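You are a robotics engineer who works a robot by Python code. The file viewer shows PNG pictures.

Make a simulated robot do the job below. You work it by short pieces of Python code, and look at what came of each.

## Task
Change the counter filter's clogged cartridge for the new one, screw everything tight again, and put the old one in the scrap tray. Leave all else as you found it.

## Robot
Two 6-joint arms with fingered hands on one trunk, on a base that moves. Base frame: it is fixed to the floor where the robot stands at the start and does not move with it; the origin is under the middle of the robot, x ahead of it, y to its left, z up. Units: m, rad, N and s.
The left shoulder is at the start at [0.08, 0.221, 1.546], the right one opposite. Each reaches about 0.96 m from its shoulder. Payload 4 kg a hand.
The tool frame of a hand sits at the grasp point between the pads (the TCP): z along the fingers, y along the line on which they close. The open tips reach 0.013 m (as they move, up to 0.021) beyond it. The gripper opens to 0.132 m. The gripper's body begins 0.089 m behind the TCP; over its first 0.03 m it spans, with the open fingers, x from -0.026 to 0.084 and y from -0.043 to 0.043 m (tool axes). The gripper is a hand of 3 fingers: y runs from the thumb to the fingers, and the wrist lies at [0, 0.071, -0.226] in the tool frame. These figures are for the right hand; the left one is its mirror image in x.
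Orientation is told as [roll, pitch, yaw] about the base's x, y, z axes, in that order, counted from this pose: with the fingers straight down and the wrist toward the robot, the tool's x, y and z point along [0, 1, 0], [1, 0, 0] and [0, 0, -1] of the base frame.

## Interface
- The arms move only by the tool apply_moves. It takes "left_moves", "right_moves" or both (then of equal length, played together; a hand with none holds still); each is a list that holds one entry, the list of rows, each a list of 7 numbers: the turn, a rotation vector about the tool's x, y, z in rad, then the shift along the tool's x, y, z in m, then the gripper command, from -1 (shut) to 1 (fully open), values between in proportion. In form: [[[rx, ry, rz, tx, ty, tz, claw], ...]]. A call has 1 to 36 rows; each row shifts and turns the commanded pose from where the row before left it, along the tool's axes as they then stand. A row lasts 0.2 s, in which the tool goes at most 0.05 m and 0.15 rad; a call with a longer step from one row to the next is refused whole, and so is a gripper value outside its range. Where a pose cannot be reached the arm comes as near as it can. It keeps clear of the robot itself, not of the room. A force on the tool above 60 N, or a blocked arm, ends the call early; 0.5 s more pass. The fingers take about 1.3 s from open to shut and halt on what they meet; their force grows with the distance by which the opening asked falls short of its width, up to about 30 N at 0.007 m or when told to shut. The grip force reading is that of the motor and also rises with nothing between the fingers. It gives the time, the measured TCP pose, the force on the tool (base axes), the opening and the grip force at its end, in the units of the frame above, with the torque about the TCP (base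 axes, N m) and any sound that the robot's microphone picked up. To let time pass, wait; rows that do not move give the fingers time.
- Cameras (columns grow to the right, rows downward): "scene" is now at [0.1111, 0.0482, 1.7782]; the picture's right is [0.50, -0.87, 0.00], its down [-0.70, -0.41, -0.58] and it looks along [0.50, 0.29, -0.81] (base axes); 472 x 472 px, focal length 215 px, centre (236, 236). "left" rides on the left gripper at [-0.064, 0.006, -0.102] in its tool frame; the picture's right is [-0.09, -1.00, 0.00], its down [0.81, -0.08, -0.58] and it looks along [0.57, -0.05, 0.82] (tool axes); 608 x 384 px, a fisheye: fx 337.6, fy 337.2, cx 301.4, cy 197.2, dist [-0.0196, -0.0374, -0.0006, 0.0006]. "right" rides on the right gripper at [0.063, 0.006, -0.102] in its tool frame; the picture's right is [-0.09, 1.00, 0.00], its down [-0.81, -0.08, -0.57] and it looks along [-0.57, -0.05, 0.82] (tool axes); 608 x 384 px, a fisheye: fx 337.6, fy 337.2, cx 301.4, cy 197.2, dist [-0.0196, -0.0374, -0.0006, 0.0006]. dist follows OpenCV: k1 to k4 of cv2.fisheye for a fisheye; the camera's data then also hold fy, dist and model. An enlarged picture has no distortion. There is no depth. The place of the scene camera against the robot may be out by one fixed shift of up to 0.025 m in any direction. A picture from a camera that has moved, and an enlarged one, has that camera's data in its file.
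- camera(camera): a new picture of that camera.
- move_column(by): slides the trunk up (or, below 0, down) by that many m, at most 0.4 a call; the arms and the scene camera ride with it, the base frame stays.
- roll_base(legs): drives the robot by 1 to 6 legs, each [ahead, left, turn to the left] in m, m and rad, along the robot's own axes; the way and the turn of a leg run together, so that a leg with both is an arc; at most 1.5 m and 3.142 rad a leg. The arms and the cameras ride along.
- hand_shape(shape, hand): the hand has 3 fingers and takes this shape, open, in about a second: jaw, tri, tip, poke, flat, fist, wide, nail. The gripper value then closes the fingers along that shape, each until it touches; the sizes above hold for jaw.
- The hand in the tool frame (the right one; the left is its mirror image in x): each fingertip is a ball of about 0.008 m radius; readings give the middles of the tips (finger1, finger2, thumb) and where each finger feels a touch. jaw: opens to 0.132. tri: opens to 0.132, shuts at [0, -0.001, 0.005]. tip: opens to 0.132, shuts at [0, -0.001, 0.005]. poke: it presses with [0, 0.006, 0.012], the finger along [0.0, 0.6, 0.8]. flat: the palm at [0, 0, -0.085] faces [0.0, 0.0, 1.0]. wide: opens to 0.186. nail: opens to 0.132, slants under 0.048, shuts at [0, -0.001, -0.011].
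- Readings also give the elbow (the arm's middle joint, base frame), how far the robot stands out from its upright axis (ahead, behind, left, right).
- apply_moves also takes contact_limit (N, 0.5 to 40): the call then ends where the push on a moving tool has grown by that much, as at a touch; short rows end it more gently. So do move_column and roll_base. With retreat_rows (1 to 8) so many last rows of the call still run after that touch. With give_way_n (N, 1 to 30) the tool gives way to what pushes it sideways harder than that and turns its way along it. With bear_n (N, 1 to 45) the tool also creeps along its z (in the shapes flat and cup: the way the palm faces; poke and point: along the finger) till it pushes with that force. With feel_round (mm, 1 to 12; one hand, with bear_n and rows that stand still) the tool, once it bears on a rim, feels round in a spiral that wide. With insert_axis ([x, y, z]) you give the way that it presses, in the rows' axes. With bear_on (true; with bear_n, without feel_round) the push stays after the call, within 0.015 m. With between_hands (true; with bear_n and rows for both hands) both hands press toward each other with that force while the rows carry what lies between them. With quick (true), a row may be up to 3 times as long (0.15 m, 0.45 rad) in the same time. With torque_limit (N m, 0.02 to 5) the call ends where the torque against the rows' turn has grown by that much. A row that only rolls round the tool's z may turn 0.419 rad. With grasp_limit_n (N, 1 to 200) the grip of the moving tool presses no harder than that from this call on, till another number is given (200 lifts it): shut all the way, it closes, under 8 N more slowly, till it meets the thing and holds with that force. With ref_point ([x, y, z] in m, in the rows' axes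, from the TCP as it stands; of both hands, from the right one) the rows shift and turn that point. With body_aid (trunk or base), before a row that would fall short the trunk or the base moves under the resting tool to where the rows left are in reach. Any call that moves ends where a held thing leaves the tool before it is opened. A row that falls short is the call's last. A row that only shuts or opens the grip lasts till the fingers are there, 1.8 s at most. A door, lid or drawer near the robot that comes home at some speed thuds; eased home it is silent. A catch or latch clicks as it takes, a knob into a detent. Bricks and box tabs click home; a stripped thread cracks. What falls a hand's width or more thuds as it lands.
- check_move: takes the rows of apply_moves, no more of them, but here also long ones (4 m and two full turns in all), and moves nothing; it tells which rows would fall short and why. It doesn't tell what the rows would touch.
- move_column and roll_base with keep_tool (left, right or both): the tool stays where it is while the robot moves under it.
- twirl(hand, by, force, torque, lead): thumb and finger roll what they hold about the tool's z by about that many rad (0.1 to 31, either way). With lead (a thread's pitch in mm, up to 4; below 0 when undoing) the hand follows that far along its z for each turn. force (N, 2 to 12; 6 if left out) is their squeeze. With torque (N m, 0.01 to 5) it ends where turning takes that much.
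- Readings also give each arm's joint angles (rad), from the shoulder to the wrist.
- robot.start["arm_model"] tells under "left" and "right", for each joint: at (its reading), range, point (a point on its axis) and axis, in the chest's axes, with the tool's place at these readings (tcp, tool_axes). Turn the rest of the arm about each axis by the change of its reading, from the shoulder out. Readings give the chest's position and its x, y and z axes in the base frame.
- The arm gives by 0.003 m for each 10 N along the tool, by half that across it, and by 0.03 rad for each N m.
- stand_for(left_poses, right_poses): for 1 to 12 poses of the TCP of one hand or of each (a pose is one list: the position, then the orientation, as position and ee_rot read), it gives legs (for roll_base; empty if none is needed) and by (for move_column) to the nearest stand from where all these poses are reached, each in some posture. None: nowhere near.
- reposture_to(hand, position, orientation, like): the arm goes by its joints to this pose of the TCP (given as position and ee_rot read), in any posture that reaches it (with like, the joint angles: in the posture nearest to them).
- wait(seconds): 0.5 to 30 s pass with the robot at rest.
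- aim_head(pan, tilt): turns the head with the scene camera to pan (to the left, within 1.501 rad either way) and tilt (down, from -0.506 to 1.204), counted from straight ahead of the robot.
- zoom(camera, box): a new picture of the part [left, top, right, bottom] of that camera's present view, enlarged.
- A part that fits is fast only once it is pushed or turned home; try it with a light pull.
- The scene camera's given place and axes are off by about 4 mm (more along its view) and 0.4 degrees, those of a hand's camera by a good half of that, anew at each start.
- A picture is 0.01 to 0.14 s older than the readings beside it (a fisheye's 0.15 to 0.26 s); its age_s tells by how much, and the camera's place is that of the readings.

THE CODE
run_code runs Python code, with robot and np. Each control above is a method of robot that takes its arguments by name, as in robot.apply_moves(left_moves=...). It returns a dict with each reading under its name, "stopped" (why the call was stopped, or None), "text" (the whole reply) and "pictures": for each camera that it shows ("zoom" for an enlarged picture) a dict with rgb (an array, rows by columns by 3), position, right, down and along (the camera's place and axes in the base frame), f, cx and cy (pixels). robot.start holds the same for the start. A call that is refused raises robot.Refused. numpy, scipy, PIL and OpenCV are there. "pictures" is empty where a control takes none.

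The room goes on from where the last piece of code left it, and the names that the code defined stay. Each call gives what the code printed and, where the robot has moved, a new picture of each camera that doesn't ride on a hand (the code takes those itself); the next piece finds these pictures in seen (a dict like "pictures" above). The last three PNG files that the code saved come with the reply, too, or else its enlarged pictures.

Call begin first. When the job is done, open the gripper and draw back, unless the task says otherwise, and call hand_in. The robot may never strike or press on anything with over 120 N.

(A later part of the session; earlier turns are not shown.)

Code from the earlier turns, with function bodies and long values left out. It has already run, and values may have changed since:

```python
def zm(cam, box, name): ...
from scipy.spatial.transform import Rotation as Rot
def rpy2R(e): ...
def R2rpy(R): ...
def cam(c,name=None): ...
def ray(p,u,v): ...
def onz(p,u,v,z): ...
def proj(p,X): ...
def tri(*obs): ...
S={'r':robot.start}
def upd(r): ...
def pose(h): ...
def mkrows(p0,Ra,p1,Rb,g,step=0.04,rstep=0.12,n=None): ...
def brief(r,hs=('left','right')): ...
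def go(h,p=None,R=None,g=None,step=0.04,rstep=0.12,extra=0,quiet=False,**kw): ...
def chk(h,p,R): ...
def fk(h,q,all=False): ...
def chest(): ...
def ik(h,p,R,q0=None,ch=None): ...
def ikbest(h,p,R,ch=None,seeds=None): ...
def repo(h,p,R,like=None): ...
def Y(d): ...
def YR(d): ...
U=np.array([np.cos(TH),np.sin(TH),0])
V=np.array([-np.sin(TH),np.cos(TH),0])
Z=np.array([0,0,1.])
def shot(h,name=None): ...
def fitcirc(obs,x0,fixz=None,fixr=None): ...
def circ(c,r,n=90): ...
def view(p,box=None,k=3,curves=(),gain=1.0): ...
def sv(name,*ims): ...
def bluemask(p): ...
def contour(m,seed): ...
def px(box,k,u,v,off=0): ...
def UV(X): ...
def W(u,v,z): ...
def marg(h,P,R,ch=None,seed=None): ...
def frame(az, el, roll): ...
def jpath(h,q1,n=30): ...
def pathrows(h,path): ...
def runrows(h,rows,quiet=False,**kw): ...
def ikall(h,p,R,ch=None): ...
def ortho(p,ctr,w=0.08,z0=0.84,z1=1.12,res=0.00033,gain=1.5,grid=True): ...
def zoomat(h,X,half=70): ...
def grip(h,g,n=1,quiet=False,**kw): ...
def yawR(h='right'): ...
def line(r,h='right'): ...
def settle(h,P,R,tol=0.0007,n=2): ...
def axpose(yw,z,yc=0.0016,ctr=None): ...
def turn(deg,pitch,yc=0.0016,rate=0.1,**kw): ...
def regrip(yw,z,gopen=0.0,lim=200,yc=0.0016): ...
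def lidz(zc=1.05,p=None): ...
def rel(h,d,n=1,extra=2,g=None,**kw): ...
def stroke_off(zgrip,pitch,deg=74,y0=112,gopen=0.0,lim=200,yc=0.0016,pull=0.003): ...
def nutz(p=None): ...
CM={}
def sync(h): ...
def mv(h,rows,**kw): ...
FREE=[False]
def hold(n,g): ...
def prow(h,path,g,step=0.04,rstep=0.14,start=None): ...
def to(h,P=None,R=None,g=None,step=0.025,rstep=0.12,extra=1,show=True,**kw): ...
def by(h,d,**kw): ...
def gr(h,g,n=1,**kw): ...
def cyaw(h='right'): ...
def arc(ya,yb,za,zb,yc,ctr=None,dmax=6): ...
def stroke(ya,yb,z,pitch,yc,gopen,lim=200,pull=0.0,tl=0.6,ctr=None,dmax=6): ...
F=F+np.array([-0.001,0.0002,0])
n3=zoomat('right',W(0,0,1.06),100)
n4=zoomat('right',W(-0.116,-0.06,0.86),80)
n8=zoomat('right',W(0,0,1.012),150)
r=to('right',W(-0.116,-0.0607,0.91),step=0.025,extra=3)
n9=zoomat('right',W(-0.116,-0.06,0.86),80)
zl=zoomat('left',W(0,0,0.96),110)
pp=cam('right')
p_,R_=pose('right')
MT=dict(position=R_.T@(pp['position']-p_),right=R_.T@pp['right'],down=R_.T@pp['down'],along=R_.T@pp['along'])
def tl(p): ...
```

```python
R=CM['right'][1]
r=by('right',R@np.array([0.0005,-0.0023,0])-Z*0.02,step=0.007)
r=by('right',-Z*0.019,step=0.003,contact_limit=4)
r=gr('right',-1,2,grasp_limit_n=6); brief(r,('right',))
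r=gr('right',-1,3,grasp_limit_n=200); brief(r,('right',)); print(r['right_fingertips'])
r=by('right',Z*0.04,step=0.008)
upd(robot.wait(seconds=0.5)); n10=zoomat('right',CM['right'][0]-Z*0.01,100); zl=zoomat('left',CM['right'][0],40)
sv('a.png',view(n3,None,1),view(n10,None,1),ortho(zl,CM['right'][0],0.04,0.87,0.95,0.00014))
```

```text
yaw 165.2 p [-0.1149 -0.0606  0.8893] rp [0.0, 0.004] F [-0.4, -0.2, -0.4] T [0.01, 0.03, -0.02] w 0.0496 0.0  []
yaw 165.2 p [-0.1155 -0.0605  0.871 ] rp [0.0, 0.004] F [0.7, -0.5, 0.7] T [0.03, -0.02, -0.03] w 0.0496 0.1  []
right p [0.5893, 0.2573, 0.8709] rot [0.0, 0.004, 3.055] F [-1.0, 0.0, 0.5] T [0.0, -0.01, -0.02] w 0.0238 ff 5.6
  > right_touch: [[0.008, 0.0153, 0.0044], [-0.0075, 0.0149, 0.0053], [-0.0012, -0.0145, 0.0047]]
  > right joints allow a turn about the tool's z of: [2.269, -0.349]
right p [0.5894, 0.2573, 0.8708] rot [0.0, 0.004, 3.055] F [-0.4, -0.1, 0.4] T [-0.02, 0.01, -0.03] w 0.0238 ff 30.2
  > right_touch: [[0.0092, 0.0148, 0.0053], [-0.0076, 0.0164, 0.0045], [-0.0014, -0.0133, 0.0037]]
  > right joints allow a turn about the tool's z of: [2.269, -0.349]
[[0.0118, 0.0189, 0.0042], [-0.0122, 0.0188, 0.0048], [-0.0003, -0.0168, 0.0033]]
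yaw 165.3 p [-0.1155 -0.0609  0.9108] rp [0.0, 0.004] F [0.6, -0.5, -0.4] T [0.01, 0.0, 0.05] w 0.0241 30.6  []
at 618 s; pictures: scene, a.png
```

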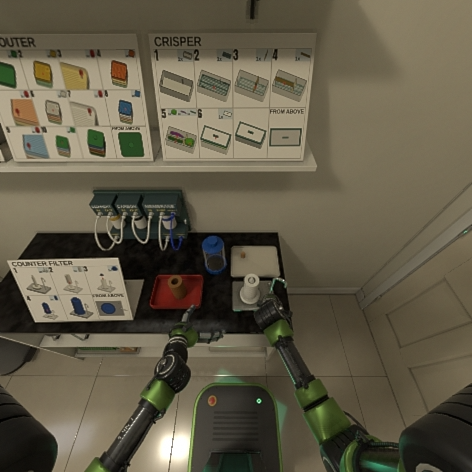

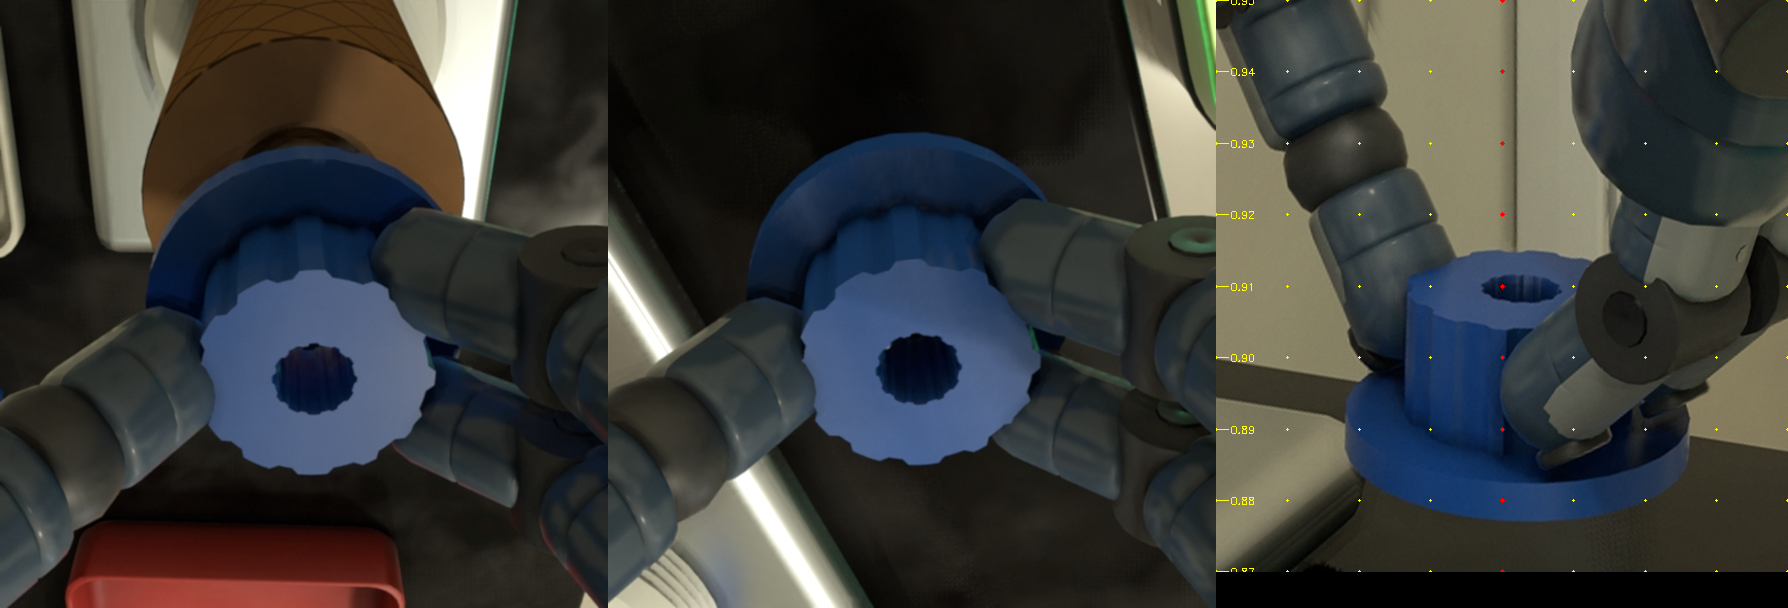

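```python
print('held now',onz(tl(n10),918-608,368,0.002))
FREE[0]=True
r=to('right',W(-0.116,-0.05,1.08),step=0.025)
r=to('right',*axpose(188,1.08,0.0018),step=0.02)
r=to('right',*axpose(188,1.0735,0.0018),step=0.003,extra=3)
upd(robot.wait(seconds=0.5)); n11=zoomat('right',W(0,0,1.06),100)
r=to('right',*axpose(188,1.060,0.0018),step=0.003,extra=3,contact_limit=3)
zl=zoomat('left',W(0,0,1.035),45)
sv('a.png',view(n3,None,1),view(n11,None,1),ortho(zl,F,0.04,1.0,1.07,0.00012))
```

```text
held now [-0.0031  0.0027  0.002 ]
yaw 165.2 p [-0.1184 -0.0502  1.0817] rp [0.0, 0.004] F [0.1, -0.7, -1.0] T [-0.03, 0.02, 0.01] w 0.0241 29.8  []
yaw 187.8 p [ 0.0018 -0.0015  1.0795] rp [-0.002, -0.003] F [-0.2, -0.6, -1.0] T [0.02, 0.01, 0.02] w 0.0244 30.1  []
yaw 187.8 p [0.0013 0.0012 1.0737] rp [-0.002, -0.003] F [0.7, -0.6, 0.0] T [-0.01, -0.03, 0.03] w 0.0244 30.2  []
yaw 187.8 p [ 0.0017 -0.0009  1.0599] rp [-0.002, -0.003] F [0.5, -0.2, -0.4] T [-0.01, -0.02, -0.01] w 0.0244 30.2  []
at 626 s; pictures: scene, a.png
```

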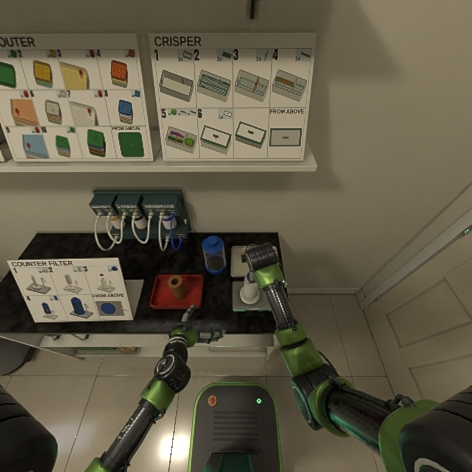

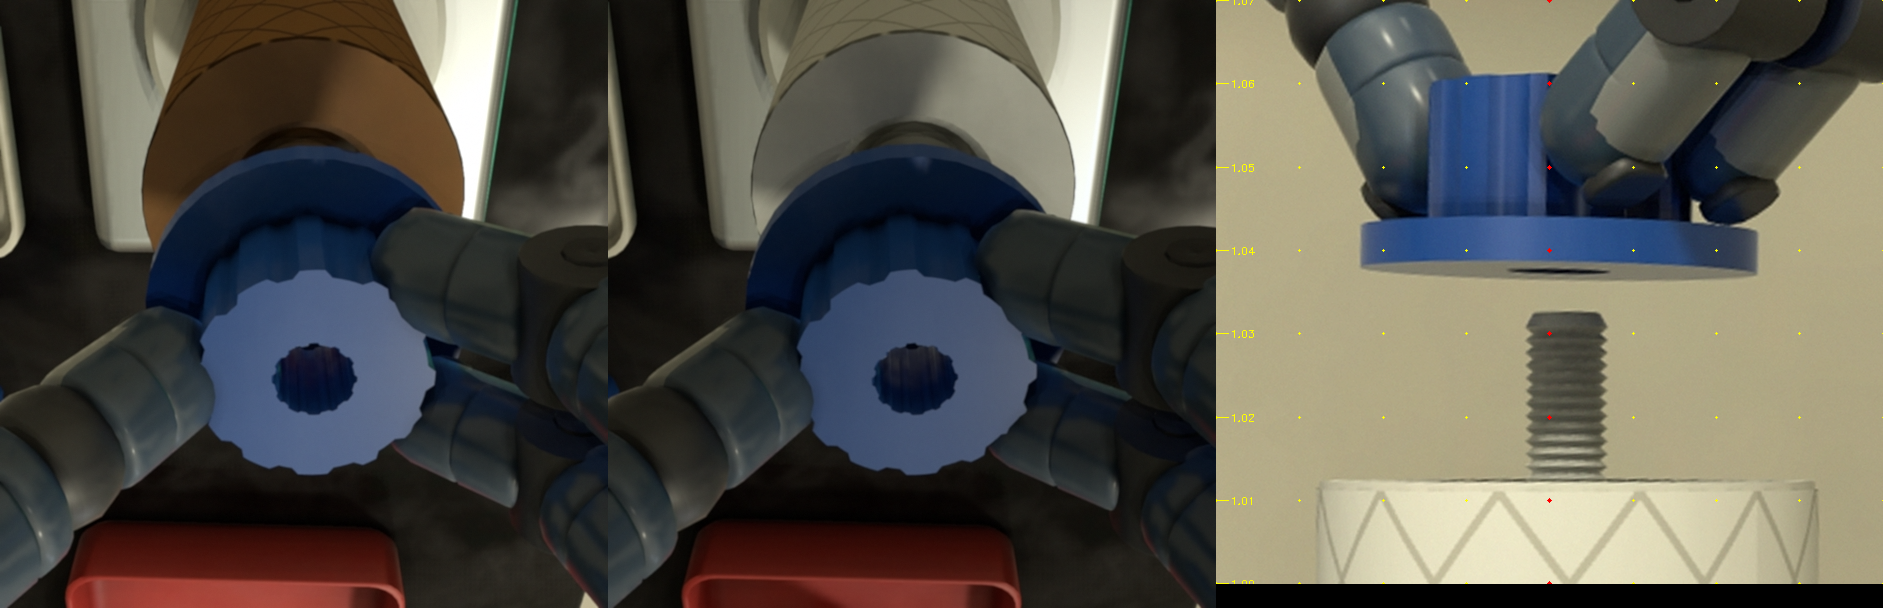

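```python
FREE[0]=False
dview=F-np.array(zl['position']); dview[2]=0; dview/=np.linalg.norm(dview)
def tilt(h,rv,pivot):
    p,R,n=CM[h]; Q=Rot.from_rotvec(rv).as_matrix(); return pivot+Q@(p-pivot),Q@R
P,R=tilt('right',-dview*np.radians(0.7),CM['right'][0]-Z*0.022)
r=to('right',P-U*0.001-V*0.0005,R,extra=3)
zl=zoomat('left',W(0,0,1.035),45); a=ortho(zl,F,0.04,1.0,1.07,0.00012)
r=by('right',-Z*0.012,step=0.001,contact_limit=3)
if not r['stopped']: r=by('right',-Z*0.010,step=0.001,contact_limit=3)
r=upd(robot.wait(seconds=0.6)); line(r)
zl=zoomat('left',W(0,0,1.035),45)
sv('a.png',a,ortho(zl,F,0.04,1.0,1.07,0.00012))
```

```text
yaw 187.8 p [ 0.0027 -0.0009  1.0601] rp [0.007, -0.004] F [0.4, 0.4, 0.9] T [-0.03, -0.01, 0.04] w 0.0244 30.0  []
yaw 187.8 p [-0.0001 -0.      1.0531] rp [0.007, -0.004] F [0.6, -0.6, 0.4] T [-0.01, 0.01, 0.01] w 0.0245 30.3 stopped in row 9 (right hand): the force on the tool changed by as much as was asked; the commanded pose now lies on the row's line, as far along as the tool got []
yaw 187.8 p [-0.0001  0.0002  1.0531] rp [0.007, -0.004] F [1.0, -0.1, -0.5] T [0.0, 0.01, -0.02] w 0.0245 30.2  []
at 630 s; pictures: scene, a.png
```

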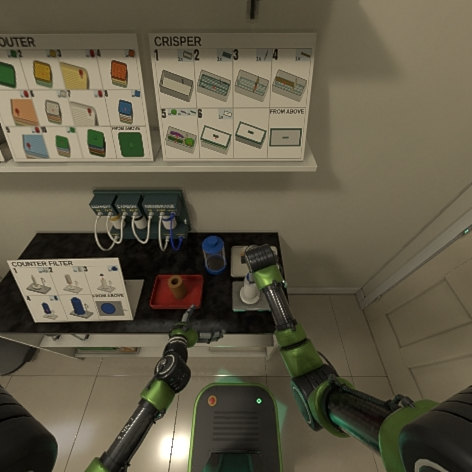

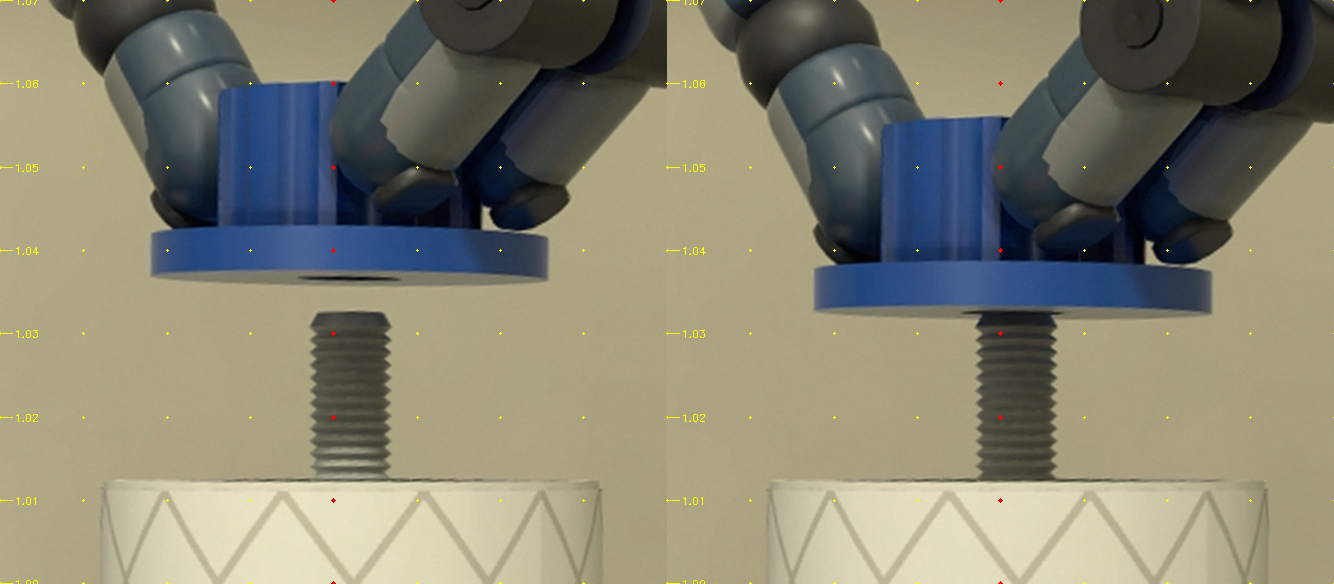

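```python
for i in range(5):
    r=by('right',-Z*0.001,extra=4)
    if r['right_force'][2]>4: break
zl=zoomat('left',W(0,0,1.035),45); n12=zoomat('right',W(0,0,1.045),70)
sv('a.png',ortho(zl,F,0.04,1.0,1.07,0.00012),view(n12,None,1,(),1.5))
```

```text
yaw 187.8 p [0.0009 0.0007 1.0535] rp [0.007, -0.004] F [-0.2, 0.5, 0.5] T [0.02, 0.02, 0.0] w 0.0245 29.9  []
yaw 187.7 p [ 0.0011 -0.0002  1.0535] rp [0.005, -0.006] F [-0.9, -0.2, 2.6] T [0.04, 0.01, -0.01] w 0.0242 29.8  []
yaw 187.8 p [ 0.0014 -0.0003  1.0534] rp [0.005, -0.006] F [-3.0, 0.6, 3.5] T [0.0, 0.09, 0.02] w 0.0244 29.8  []
yaw 187.8 p [ 0.0007 -0.0004  1.052 ] rp [0.008, -0.003] F [-1.7, 1.1, 4.5] T [0.02, 0.03, 0.0] w 0.0244 29.8  []
at 634 s; pictures: scene, a.png
```

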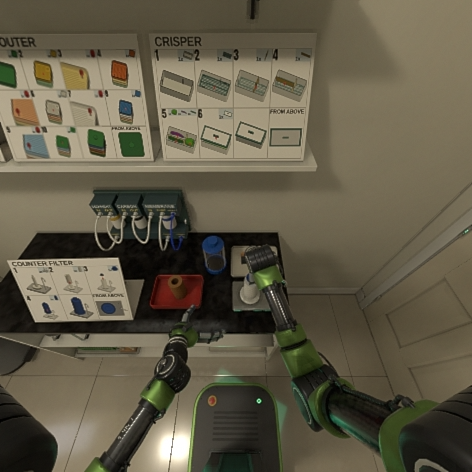

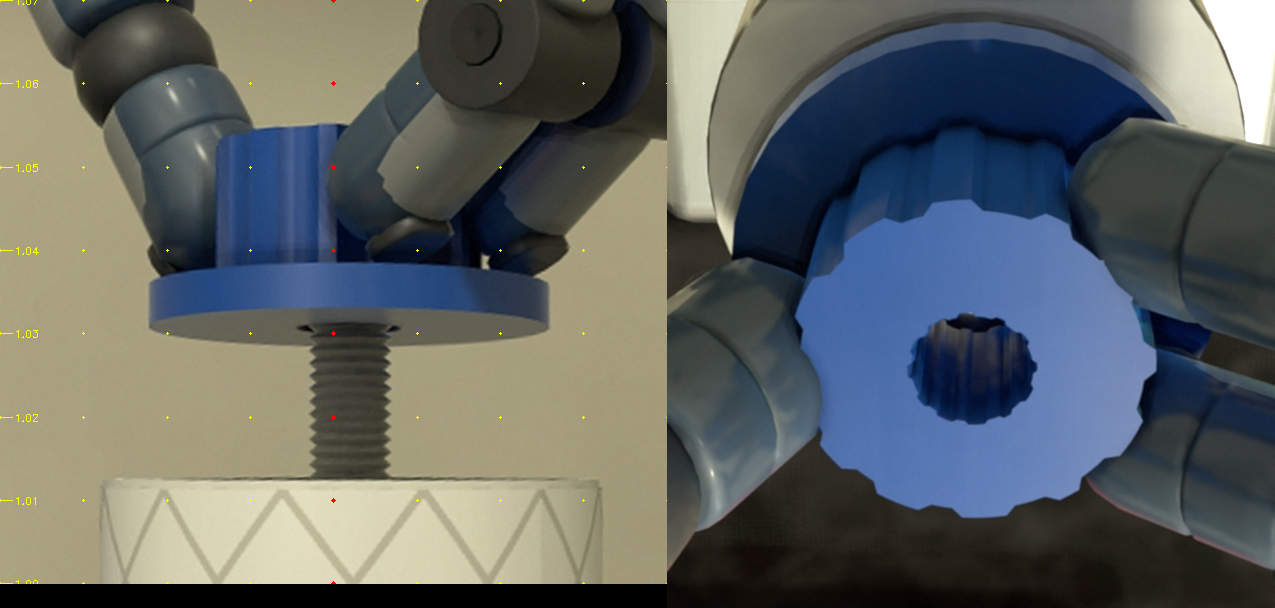

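```python
r=by('right',Z*0.007,step=0.002,extra=3)
zl=zoomat('left',W(0,0,1.035),45); n12=zoomat('right',W(0,0,1.05),70)
print(zl['position'])
sv('a.png',ortho(zl,F,0.04,1.0,1.07,0.00008),view(n12,None,1,(),1.5))
```

```text
yaw 187.8 p [ 0.0014 -0.0012  1.0577] rp [0.004, -0.006] F [0.1, 0.1, -0.5] T [0.0, 0.0, -0.02] w 0.0243 21.1  []
[0.404  0.5337 1.0146]
at 636 s; pictures: scene, a.png
```

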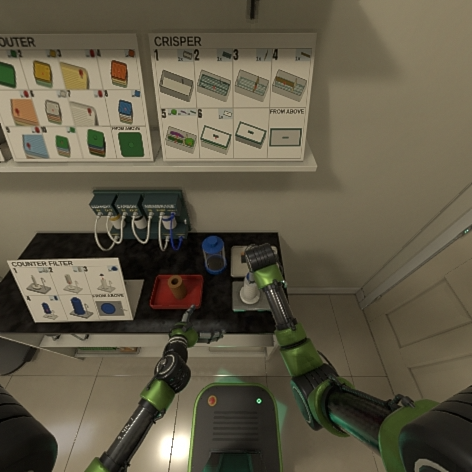

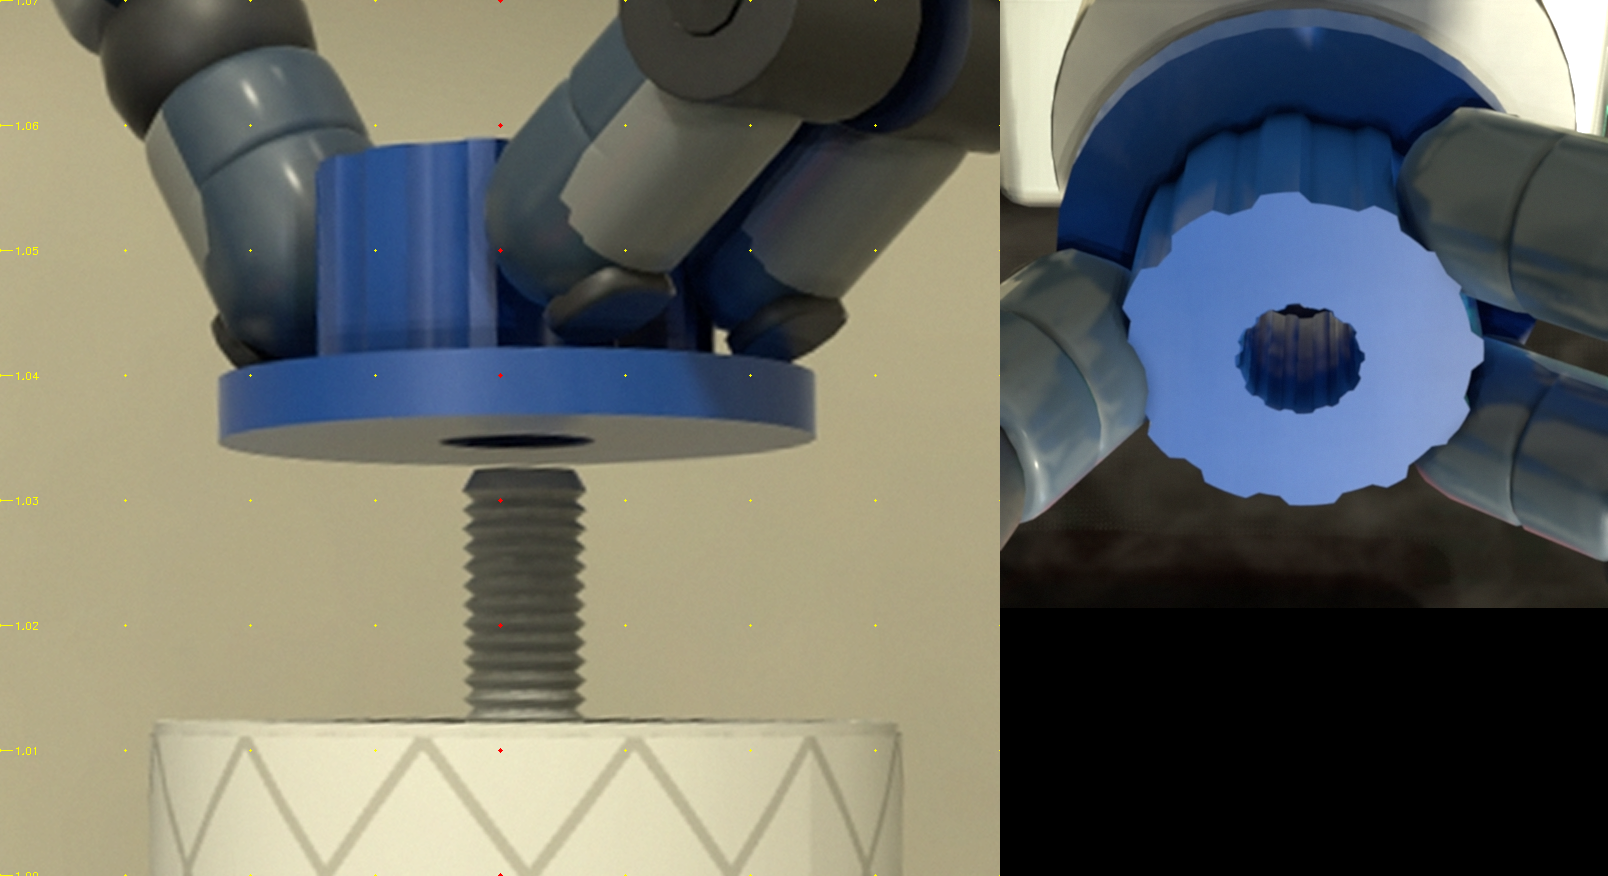

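```python
ev=np.array([dview[1],-dview[0],0])
# near side (toward -dview) is up: lower it
rv=np.cross(-dview,-Z); rv=rv/np.linalg.norm(rv)*np.radians(1.5)
P,R=tilt('right',rv+dview*np.radians(0.3),CM['right'][0]-Z*0.0225)
r=to('right',P+Z*0.001,R,extra=3)
zl=zoomat('left',W(0,0,1.035),45); a=ortho(zl,F,0.04,1.0,1.07,0.0001)
sync('left'); L_A=[np.array(x) for x in CM['left'][:2]]
RB=frame(12,40,0); PB=W(-0.20,-0.045,0.999)
print(ik('left',PB,RB)); chk('left',PB,RB)
sv('a.png',a)
```

```text
yaw 187.8 p [ 0.0007 -0.0009  1.058 ] rp [0.018, 0.009] F [-0.4, -1.1, -0.1] T [-0.02, -0.03, -0.01] w 0.0243 20.9  []
(array([-1.3119,  0.1624,  0.    ,  1.2336, -0.8244, -2.0071,  0.1169]), 0.048213150366576064, 4.440892098500626e-16)
left hand would fall short: row 3, 4 (row 3: the arm would meet the other arm; short by 0.013 m and 0.052 rad; no clear posture reaches the last pose from here; it does with the base -0.141 m ahead and -0.141 to the left; it does with the tool turned by [-0.087, -0.436, -0.279] rad about the base axes; with body_aid the robot looks for a place from which the rows are in reach)
left fingertips at the last pose, as now bent (base frame): [[0.527, 0.188, 0.986], [0.541, 0.194, 1.005], [0.478, 0.329, 0.996]]
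at 637 s; pictures: scene, a.png
```

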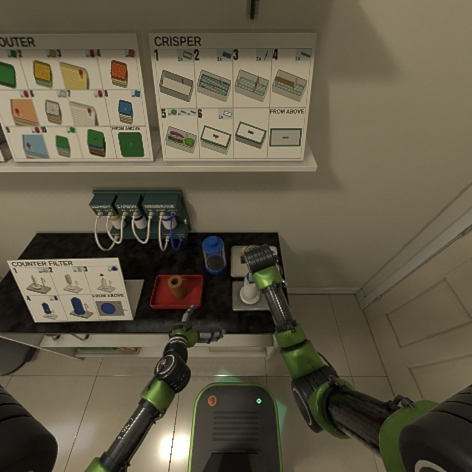

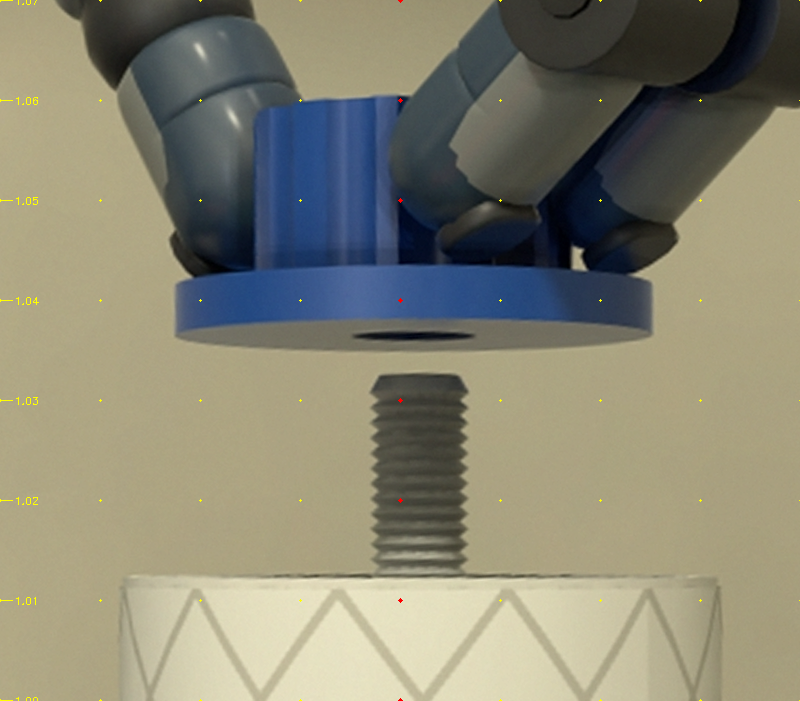

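```python
RB=frame(-20,40,0); PB=W(-0.205,0.07,0.999)
print(ik('left',PB,RB)); rr=chk('left',PB,RB)
if 'every row is in reach' in rr['text']:
    r=to('left',PB,RB,step=0.02,rstep=0.06,extra=3); print(r['right_position'])
    upd(robot.wait(seconds=0.5)); zl2=zoomat('left',W(0,0,1.035),45); print(UV(zl2['position']))
    sv('a.png',a,ortho(zl2,F,0.04,1.0,1.07,0.0001))
```

```text
(array([-1.302 , -0.3863,  0.    ,  1.851 , -1.0302, -1.6979, -0.2971]), 3.613712470363152e-08, 0.3092611279528723)
every row is in reach
left fingertips at the last pose, as now bent (base frame): [[0.462, 0.299, 0.986], [0.477, 0.296, 1.004], [0.495, 0.444, 0.996]]
yaw 250.0 p [-0.2054  0.0699  0.9989] rp [0.878, 0.002] F [0.6, -0.6, -0.9] T [0.0, 0.0, 0.0] w 0.1321 0.0  []
[0.6936, 0.3356, 1.0581]
[-0.3188  0.1059  1.0149]
at 639 s; pictures: scene, a.png
```

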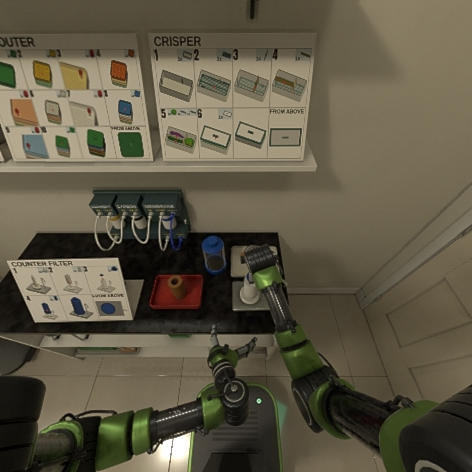

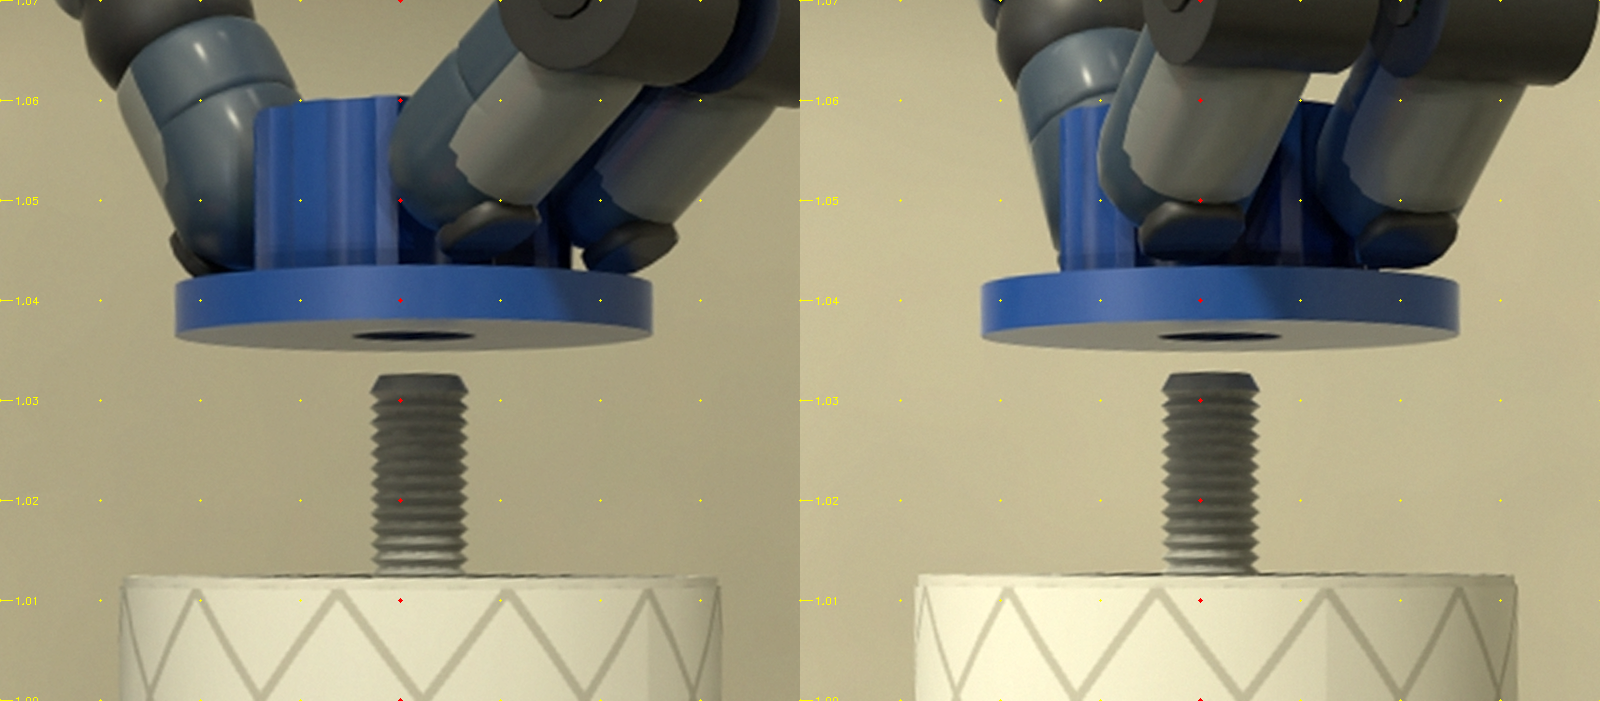

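```python
r=by('right',-U*0.0026+V*0.0018,extra=3)
upd(robot.wait(seconds=0.5)); zl2=zoomat('left',W(0,0,1.035),45); b=ortho(zl2,F,0.04,1.0,1.07,0.0001)
L_B=[np.array(x) for x in CM['left'][:2]]
r=to('left',L_A[0],L_A[1],step=0.02,rstep=0.06,extra=3)
upd(robot.wait(seconds=0.5)); zl=zoomat('left',W(0,0,1.035),45); a=ortho(zl,F,0.04,1.0,1.07,0.0001)
sv('a.png',a,b)
```

```text
yaw 187.7 p [-0.0017  0.0012  1.0584] rp [0.019, 0.009] F [-0.4, -0.1, 0.6] T [0.05, 0.0, 0.0] w 0.0243 21.1  []
yaw 230.5 p [-0.1561  0.1708  0.9999] rp [0.871, -0.002] F [0.0, -0.5, 1.1] T [-0.03, 0.02, 0.05] w 0.1321 0.0  []
at 643 s; pictures: scene, a.png
```

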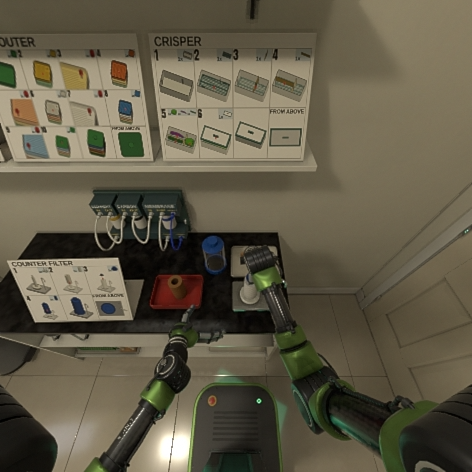

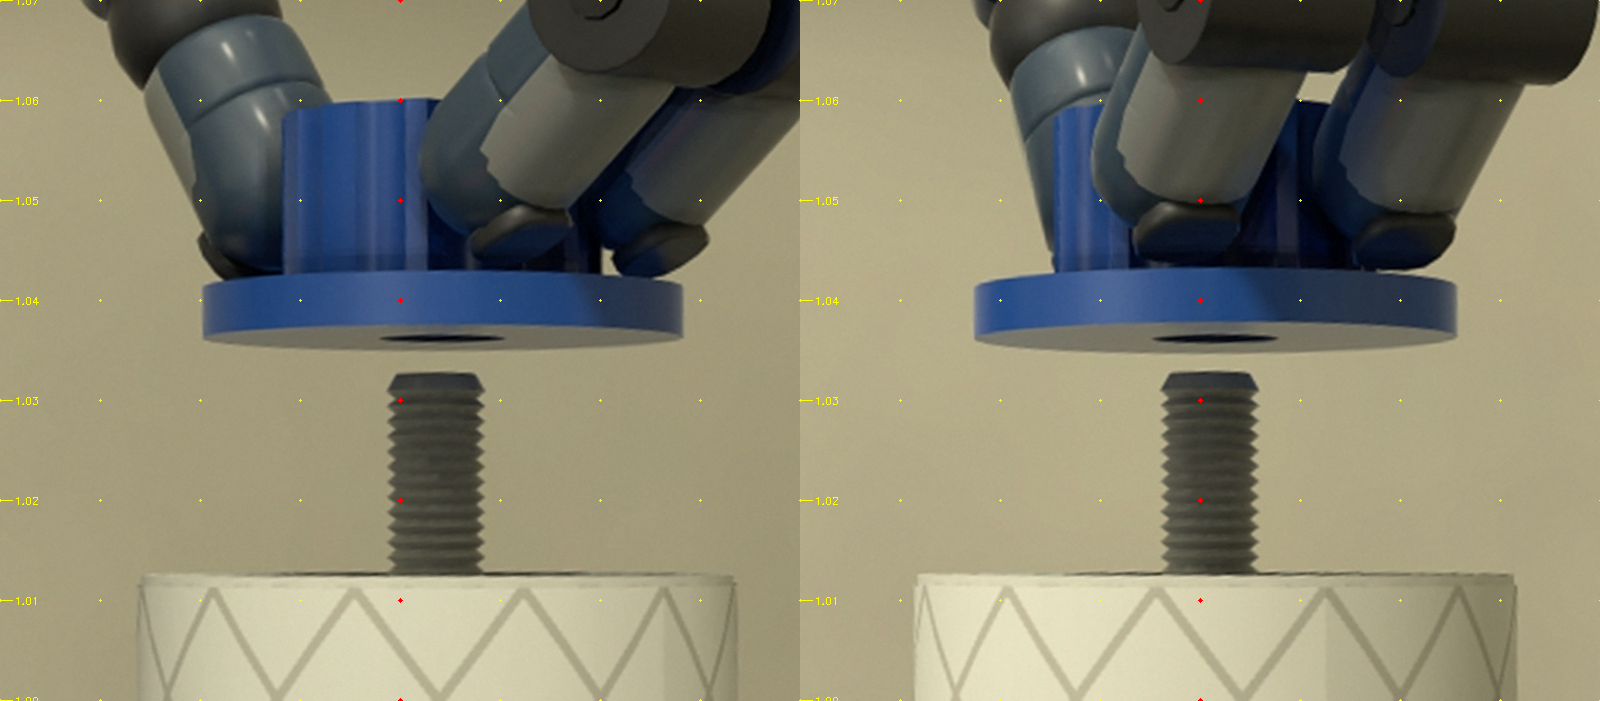

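```python
r=by('right',U*0.0005+V*0.0004,extra=1)
for i in range(14):
    r=by('right',-Z*0.0015,extra=4)
    if r['right_force'][2]>3: break
zl=zoomat('left',W(0,0,1.035),45)
sv('a.png',ortho(zl,F,0.04,1.0,1.07,0.0001))
```

```text
yaw 187.8 p [-0.0023  0.0024  1.0585] rp [0.02, 0.009] F [-0.5, -1.2, -0.1] T [-0.01, 0.01, -0.02] w 0.0243 20.9  []
yaw 187.8 p [-0.0017  0.0032  1.0584] rp [0.02, 0.009] F [-0.3, 0.7, -0.2] T [0.0, -0.01, 0.04] w 0.0243 21.3  []
yaw 187.8 p [-0.0012  0.0034  1.0557] rp [0.02, 0.009] F [-0.5, -0.2, -0.3] T [0.01, 0.02, 0.01] w 0.0243 20.9  []
yaw 187.8 p [-0.0016  0.002   1.0552] rp [0.02, 0.009] F [0.2, 0.0, -0.2] T [0.04, -0.02, -0.01] w 0.0236 21.2  []
yaw 187.8 p [-0.0016  0.002   1.0528] rp [0.02, 0.009] F [-0.4, 0.0, -0.4] T [-0.01, 0.03, 0.01] w 0.0238 20.3  []
yaw 187.8 p [-0.0025  0.0026  1.0512] rp [0.02, 0.009] F [-0.2, -0.1, -0.2] T [0.02, -0.03, 0.01] w 0.0237 21.0  []
yaw 187.8 p [-0.0021  0.0019  1.0493] rp [0.02, 0.009] F [0.0, -0.3, 0.5] T [0.01, 0.03, 0.01] w 0.0237 21.0  []
yaw 187.8 p [-0.0007  0.0019  1.0475] rp [0.02, 0.009] F [0.1, -0.8, -0.5] T [0.0, -0.02, -0.01] w 0.0237 21.5  []
yaw 187.8 p [-0.0006  0.0014  1.047 ] rp [0.02, 0.009] F [-0.3, 0.3, 0.3] T [0.01, 0.0, 0.0] w 0.0237 21.4  []
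yaw 187.8 p [-0.0014  0.0004  1.0448] rp [0.02, 0.009] F [0.0, 0.3, -0.6] T [0.01, 0.0, -0.02] w 0.0237 21.4  []
yaw 187.8 p [-0.0012  0.0018  1.044 ] rp [0.02, 0.009] F [0.2, -1.0, -0.1] T [-0.01, -0.02, -0.02] w 0.0238 24.0  []
yaw 187.8 p [0.0006 0.0014 1.0425] rp [0.02, 0.009] F [0.0, 0.4, 0.3] T [0.03, 0.0, 0.04] w 0.0238 24.3  []
yaw 187.7 p [-0.0014  0.0012  1.0406] rp [0.02, 0.007] F [1.6, -0.3, 0.6] T [-0.04, 0.06, -0.04] w 0.0237 29.9  []
yaw 187.8 p [-0.0014  0.0012  1.0405] rp [0.018, 0.007] F [2.6, -0.8, 0.3] T [-0.04, 0.03, -0.04] w 0.0237 30.7  []
yaw 187.8 p [-0.0014  0.0012  1.0402] rp [0.018, 0.009] F [1.0, -2.3, 5.2] T [-0.01, 0.07, -0.05] w 0.0235 30.2  []
at 659 s; pictures: scene, a.png
```

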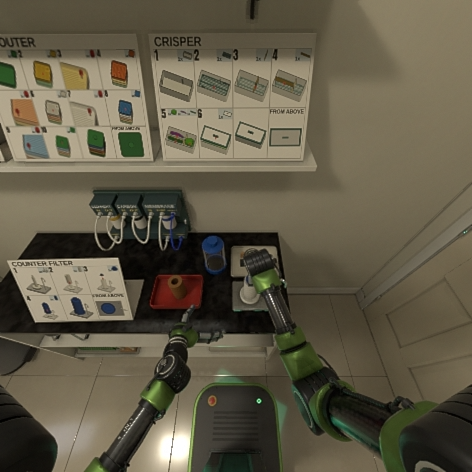

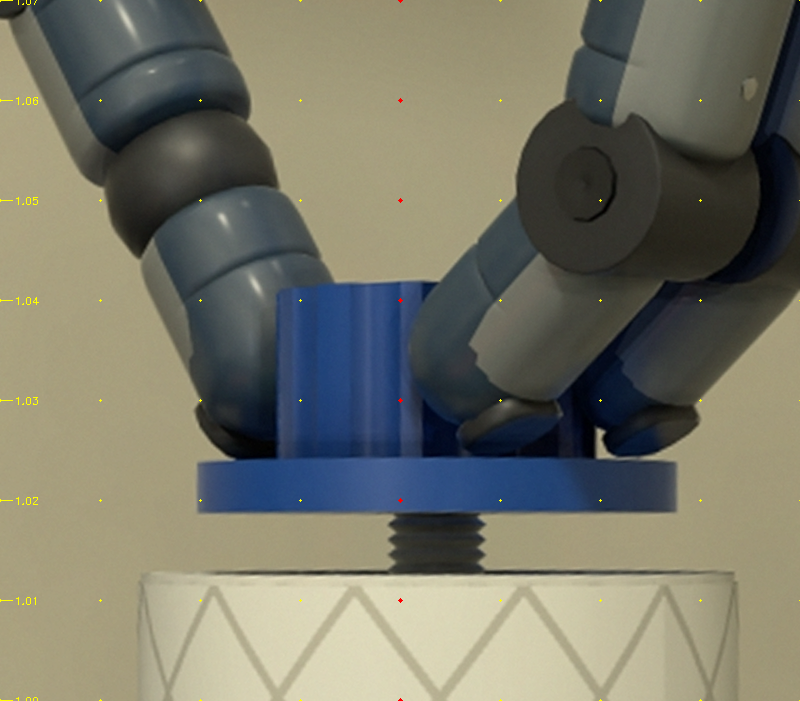

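```python
def spin(deg,dz=0.0,ctr=None,dmax=4,h='right'):
    p,R,_=CM[h]; c=F if ctr is None else np.array([ctr[0],ctr[1],0]); n=max(1,int(np.ceil(abs(deg)/dmax))); out=[]
    for s in np.linspace(0,1,n+1)[1:]:
        Q=Rot.from_rotvec(Z*np.radians(deg*s)).as_matrix(); out.append((c+Q@(p-c)+Z*dz*s,Q@R))
    return out
def nutgap(p=None,save=None):
    if p is None: p=zoomat('left',W(0,0,1.02),45)
    res=0.00005; z1_=1.045; im=ortho(p,F,0.04,0.995,z1_,res,1.0,False).astype(float)
    bl=((im[...,2]-im[...,0])>12)&(im[...,2]>35)
    wd=np.array([(np.where(b)[0].max()-np.where(b)[0].min()) if b.any() else 0 for b in bl]); k=np.where((wd>0.045/res)&(bl.sum(1)>0.025/res))[0]
    if save is not None: save.append(ortho(p,F,0.04,1.0,1.05,0.00014))
    return 'flange z %.4f..%.4f'%(z1_-k.max()*res,z1_-k.min()*res) if len(k) else 'none'
print(UV(CM['right'][0]),nutgap())
ims=[]; non=0; ya=yawR()
for i in range(3):
    r=mv('right',prow('right',spin(-29,-0.00012),-1)+hold(3,-1),torque_limit=0.25); line(r); print(nutgap(save=ims))
    if r['stopped']: break
non+=ya-yawR()
sv('a.png',*ims)
```

```text
[-0.0027  0.0025  1.0361] flange z 1.0191..1.0237
yaw 159.1 p [-0.0009  0.0022  1.0397] rp [0.024, 0.01] F [-0.9, -5.5, 6.9] T [0.0, 0.05, 0.05] w 0.0235 29.8  []
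flange z 1.0183..1.0231
yaw 130.0 p [-0.0008  0.0001  1.0398] rp [0.025, 0.011] F [-6.4, -5.4, 7.0] T [0.0, 0.04, 0.03] w 0.0236 30.1  []
flange z 1.0187..1.0235
yaw 101.1 p [-0.001  -0.001   1.0397] rp [0.033, 0.011] F [-7.2, -5.9, 6.9] T [0.04, 0.07, 0.09] w 0.0244 30.0  []
flange z 1.0189..1.0236
at 666 s; pictures: scene, a.png
```

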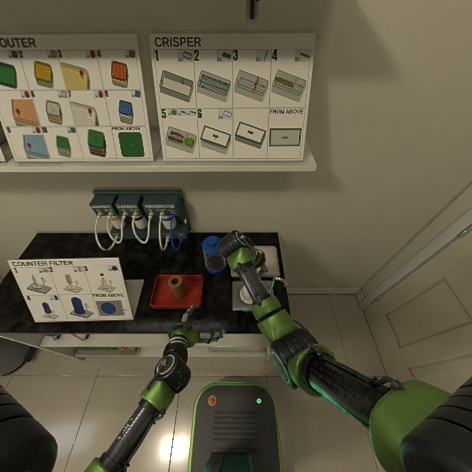

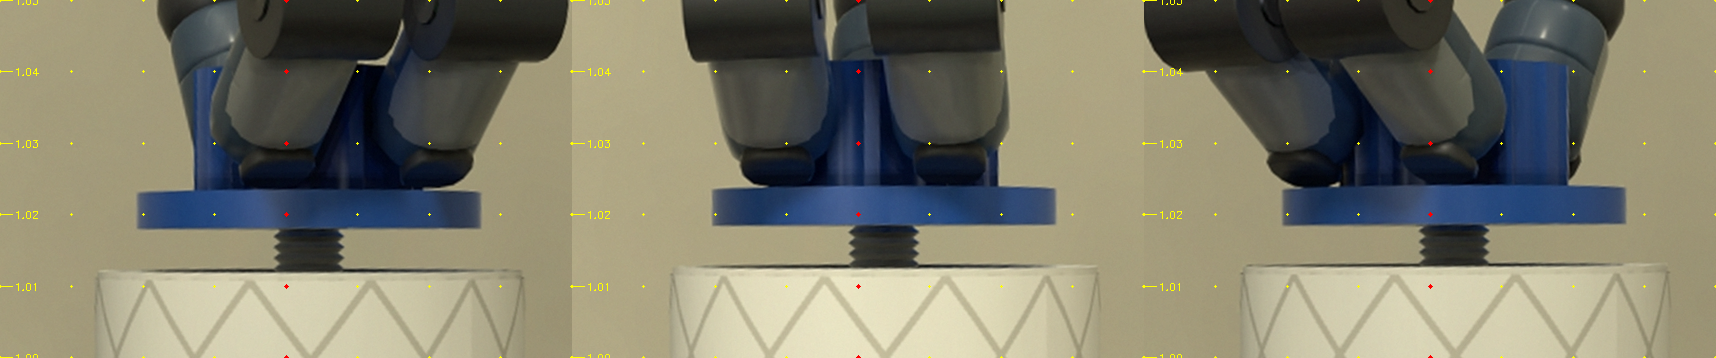

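```python
F=F+np.array([-0.001,0.0005,0])
r=gr('right',-0.2,2); line(r); sync('right'); CM['right'][2]=2
r=by('right',Z*0.002,extra=1)
ims=[]
for i in range(7):
    gap=0.006-0.0015*non/360
    d,_=stroke(187,99,1.0362+gap,0.0015,0.002,-0.2,200,0,tl=0.2); non-=d; print('total',round(non),nutgap(save=ims if i%2==0 else None))
    if S['r']['stopped']: break
sv('a.png',*ims)
```

```text
yaw 101.1 p [ 0.0002 -0.0017  1.0396] rp [0.036, 0.012] F [-0.2, -0.8, 0.3] T [-0.05, -0.02, -0.03] w 0.0528 0.0  []
yaw 101.1 p [ 0.0054 -0.0003  1.0375] rp [0.036, 0.012] F [-0.4, 0.1, -0.5] T [-0.01, 0.01, -0.02] w 0.0528 0.1  []
yaw 98.7 p [ 0.0017 -0.0048  1.0403] rp [0.002, 0.006] F [-1.6, -9.3, 0.2] T [0.02, 0.02, 0.09] w 0.0247 30.0  []
total 175 flange z 1.0185..1.0232
yaw 98.8 p [-0.0011 -0.0039  1.041 ] rp [-0.004, 0.007] F [-4.8, -5.2, -0.3] T [0.01, 0.06, 0.06] w 0.0222 30.0  []
total 263 flange z 1.0189..1.0235
yaw 98.9 p [-0.002  -0.0031  1.0404] rp [0.001, 0.002] F [-4.1, -5.7, 0.3] T [0.12, 0.06, 0.06] w 0.0242 29.7  []
total 350 flange z 1.0189..1.0234
yaw 99.1 p [-0.0018 -0.0028  1.0415] rp [0.002, -0.001] F [-5.9, -6.9, 1.7] T [-0.01, 0.09, 0.07] w 0.0244 30.3  []
total 438 flange z 1.0189..1.0232
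yaw 98.9 p [-0.0019 -0.0023  1.0421] rp [0.0, -0.003] F [-6.1, -5.3, 0.3] T [0.08, 0.09, 0.07] w 0.0223 29.7  []
total 526 flange z 1.0190..1.0231
yaw 99.0 p [-0.0022 -0.0043  1.04  ] rp [0.0, -0.002] F [-5.8, -6.0, 2.0] T [0.06, 0.08, 0.05] w 0.0228 30.5  []
total 614 flange z 1.0191..1.0229
yaw 98.7 p [-0.002  -0.0025  1.0401] rp [0.005, -0.001] F [-7.2, -4.6, 2.7] T [0.08, 0.09, 0.11] w 0.0217 30.1  []
total 702 flange z 1.0185..1.0224
at 755 s; pictures: scene
```

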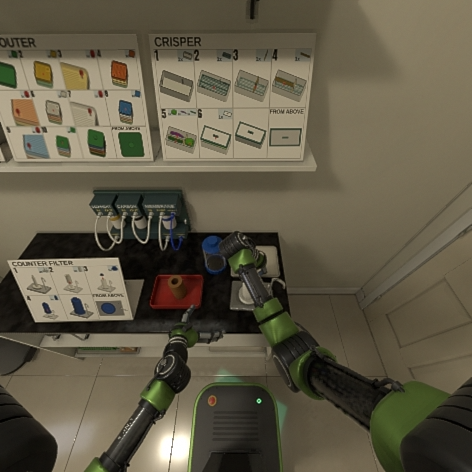

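```python
zl=zoomat('left',W(0,0,1.02),45)
print(len(ims))
sv('b.png',*ims)
sv('c.png',ortho(zl,F,0.04,1.0,1.06,0.0001),ortho(zoomat('left',W(0,0,0.95),125),F,0.1,0.83,1.06,0.0004))
```

```text
4
at 755 s; pictures: c.png
```

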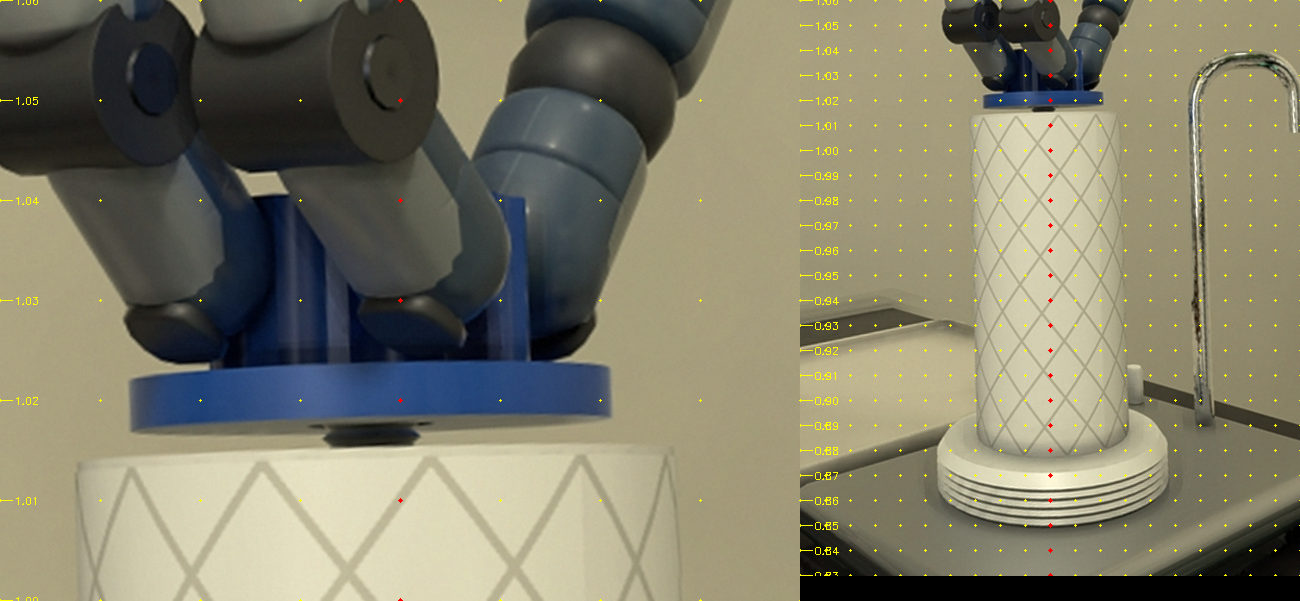

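```python
print('CM',UV(CM['right'][0]),R2rpy(CM['right'][1]))
for i in range(12):
    r=upd(robot.wait(seconds=0.6)); f=np.array(r['right_force']); line(r)
    if np.hypot(f[0],f[1])<1.5: break
    d=np.array([f[0],f[1],0]); d=d/np.linalg.norm(d)*min(0.0015,np.linalg.norm(d)*0.0002)
    r=by('right',d,extra=2,show=False)
print('CM',UV(CM['right'][0]))
zl=zoomat('left',W(0,0,1.02),45)
sv('c.png',ortho(zl,F,0.04,1.0,1.06,0.0001),ortho(zoomat('left',W(0,0,0.93),135),F,0.12,0.79,1.06,0.0004))
```

```text
CM [ 0.0003 -0.002   1.0393] [0.     0.     1.8989]
yaw 98.7 p [-0.002  -0.0025  1.0401] rp [0.005, -0.001] F [-6.8, -4.4, 2.5] T [0.07, 0.08, 0.1] w 0.0217 30.3  []
yaw 98.7 p [-0.0026 -0.0022  1.0409] rp [0.005, -0.001] F [-7.6, -3.9, 2.7] T [0.12, 0.06, 0.09] w 0.0217 30.5  []
yaw 98.7 p [-0.0035 -0.0028  1.0401] rp [0.006, -0.002] F [-6.5, -1.1, 1.0] T [0.04, 0.05, 0.09] w 0.0217 29.6  []
yaw 98.7 p [-0.005  -0.0023  1.0405] rp [0.006, -0.002] F [-7.0, 0.8, 1.9] T [0.09, 0.04, 0.08] w 0.0211 30.2  []
yaw 98.8 p [-0.0063 -0.0019  1.0387] rp [0.007, 0.0] F [-6.2, -1.5, -0.8] T [0.06, 0.02, 0.09] w 0.021 30.1  []
yaw 98.9 p [-0.0077 -0.0029  1.041 ] rp [0.004, -0.001] F [-5.7, -1.8, -0.3] T [0.05, 0.01, 0.08] w 0.021 29.9  []
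yaw 98.9 p [-0.009  -0.0017  1.038 ] rp [0.004, -0.001] F [-6.2, 0.7, -0.2] T [0.02, -0.02, 0.11] w 0.0211 29.7  []
yaw 98.9 p [-0.0068 -0.0028  1.0386] rp [0.004, -0.001] F [-4.7, -1.1, -0.1] T [0.04, 0.01, 0.05] w 0.021 30.2  []
yaw 98.8 p [-0.0069 -0.0027  1.0388] rp [0.003, 0.0] F [-1.2, -1.2, 0.3] T [-0.01, 0.02, 0.03] w 0.0208 30.3  []
yaw 98.8 p [-0.0071 -0.0028  1.0391] rp [0.005, 0.002] F [-2.1, 0.9, -2.2] T [-0.04, 0.0, 0.07] w 0.0205 29.6  []
yaw 98.8 p [-0.0071 -0.0028  1.0391] rp [0.005, 0.002] F [-1.0, 1.2, -2.1] T [-0.04, -0.05, 0.06] w 0.0205 29.7  []
yaw 98.8 p [-0.0071 -0.0028  1.0391] rp [0.005, 0.0] F [-1.1, 2.0, -2.8] T [-0.03, 0.01, 0.07] w 0.0205 30.3  []
CM [-0.0108 -0.0018  1.0393]
at 771 s; pictures: scene, c.png
```

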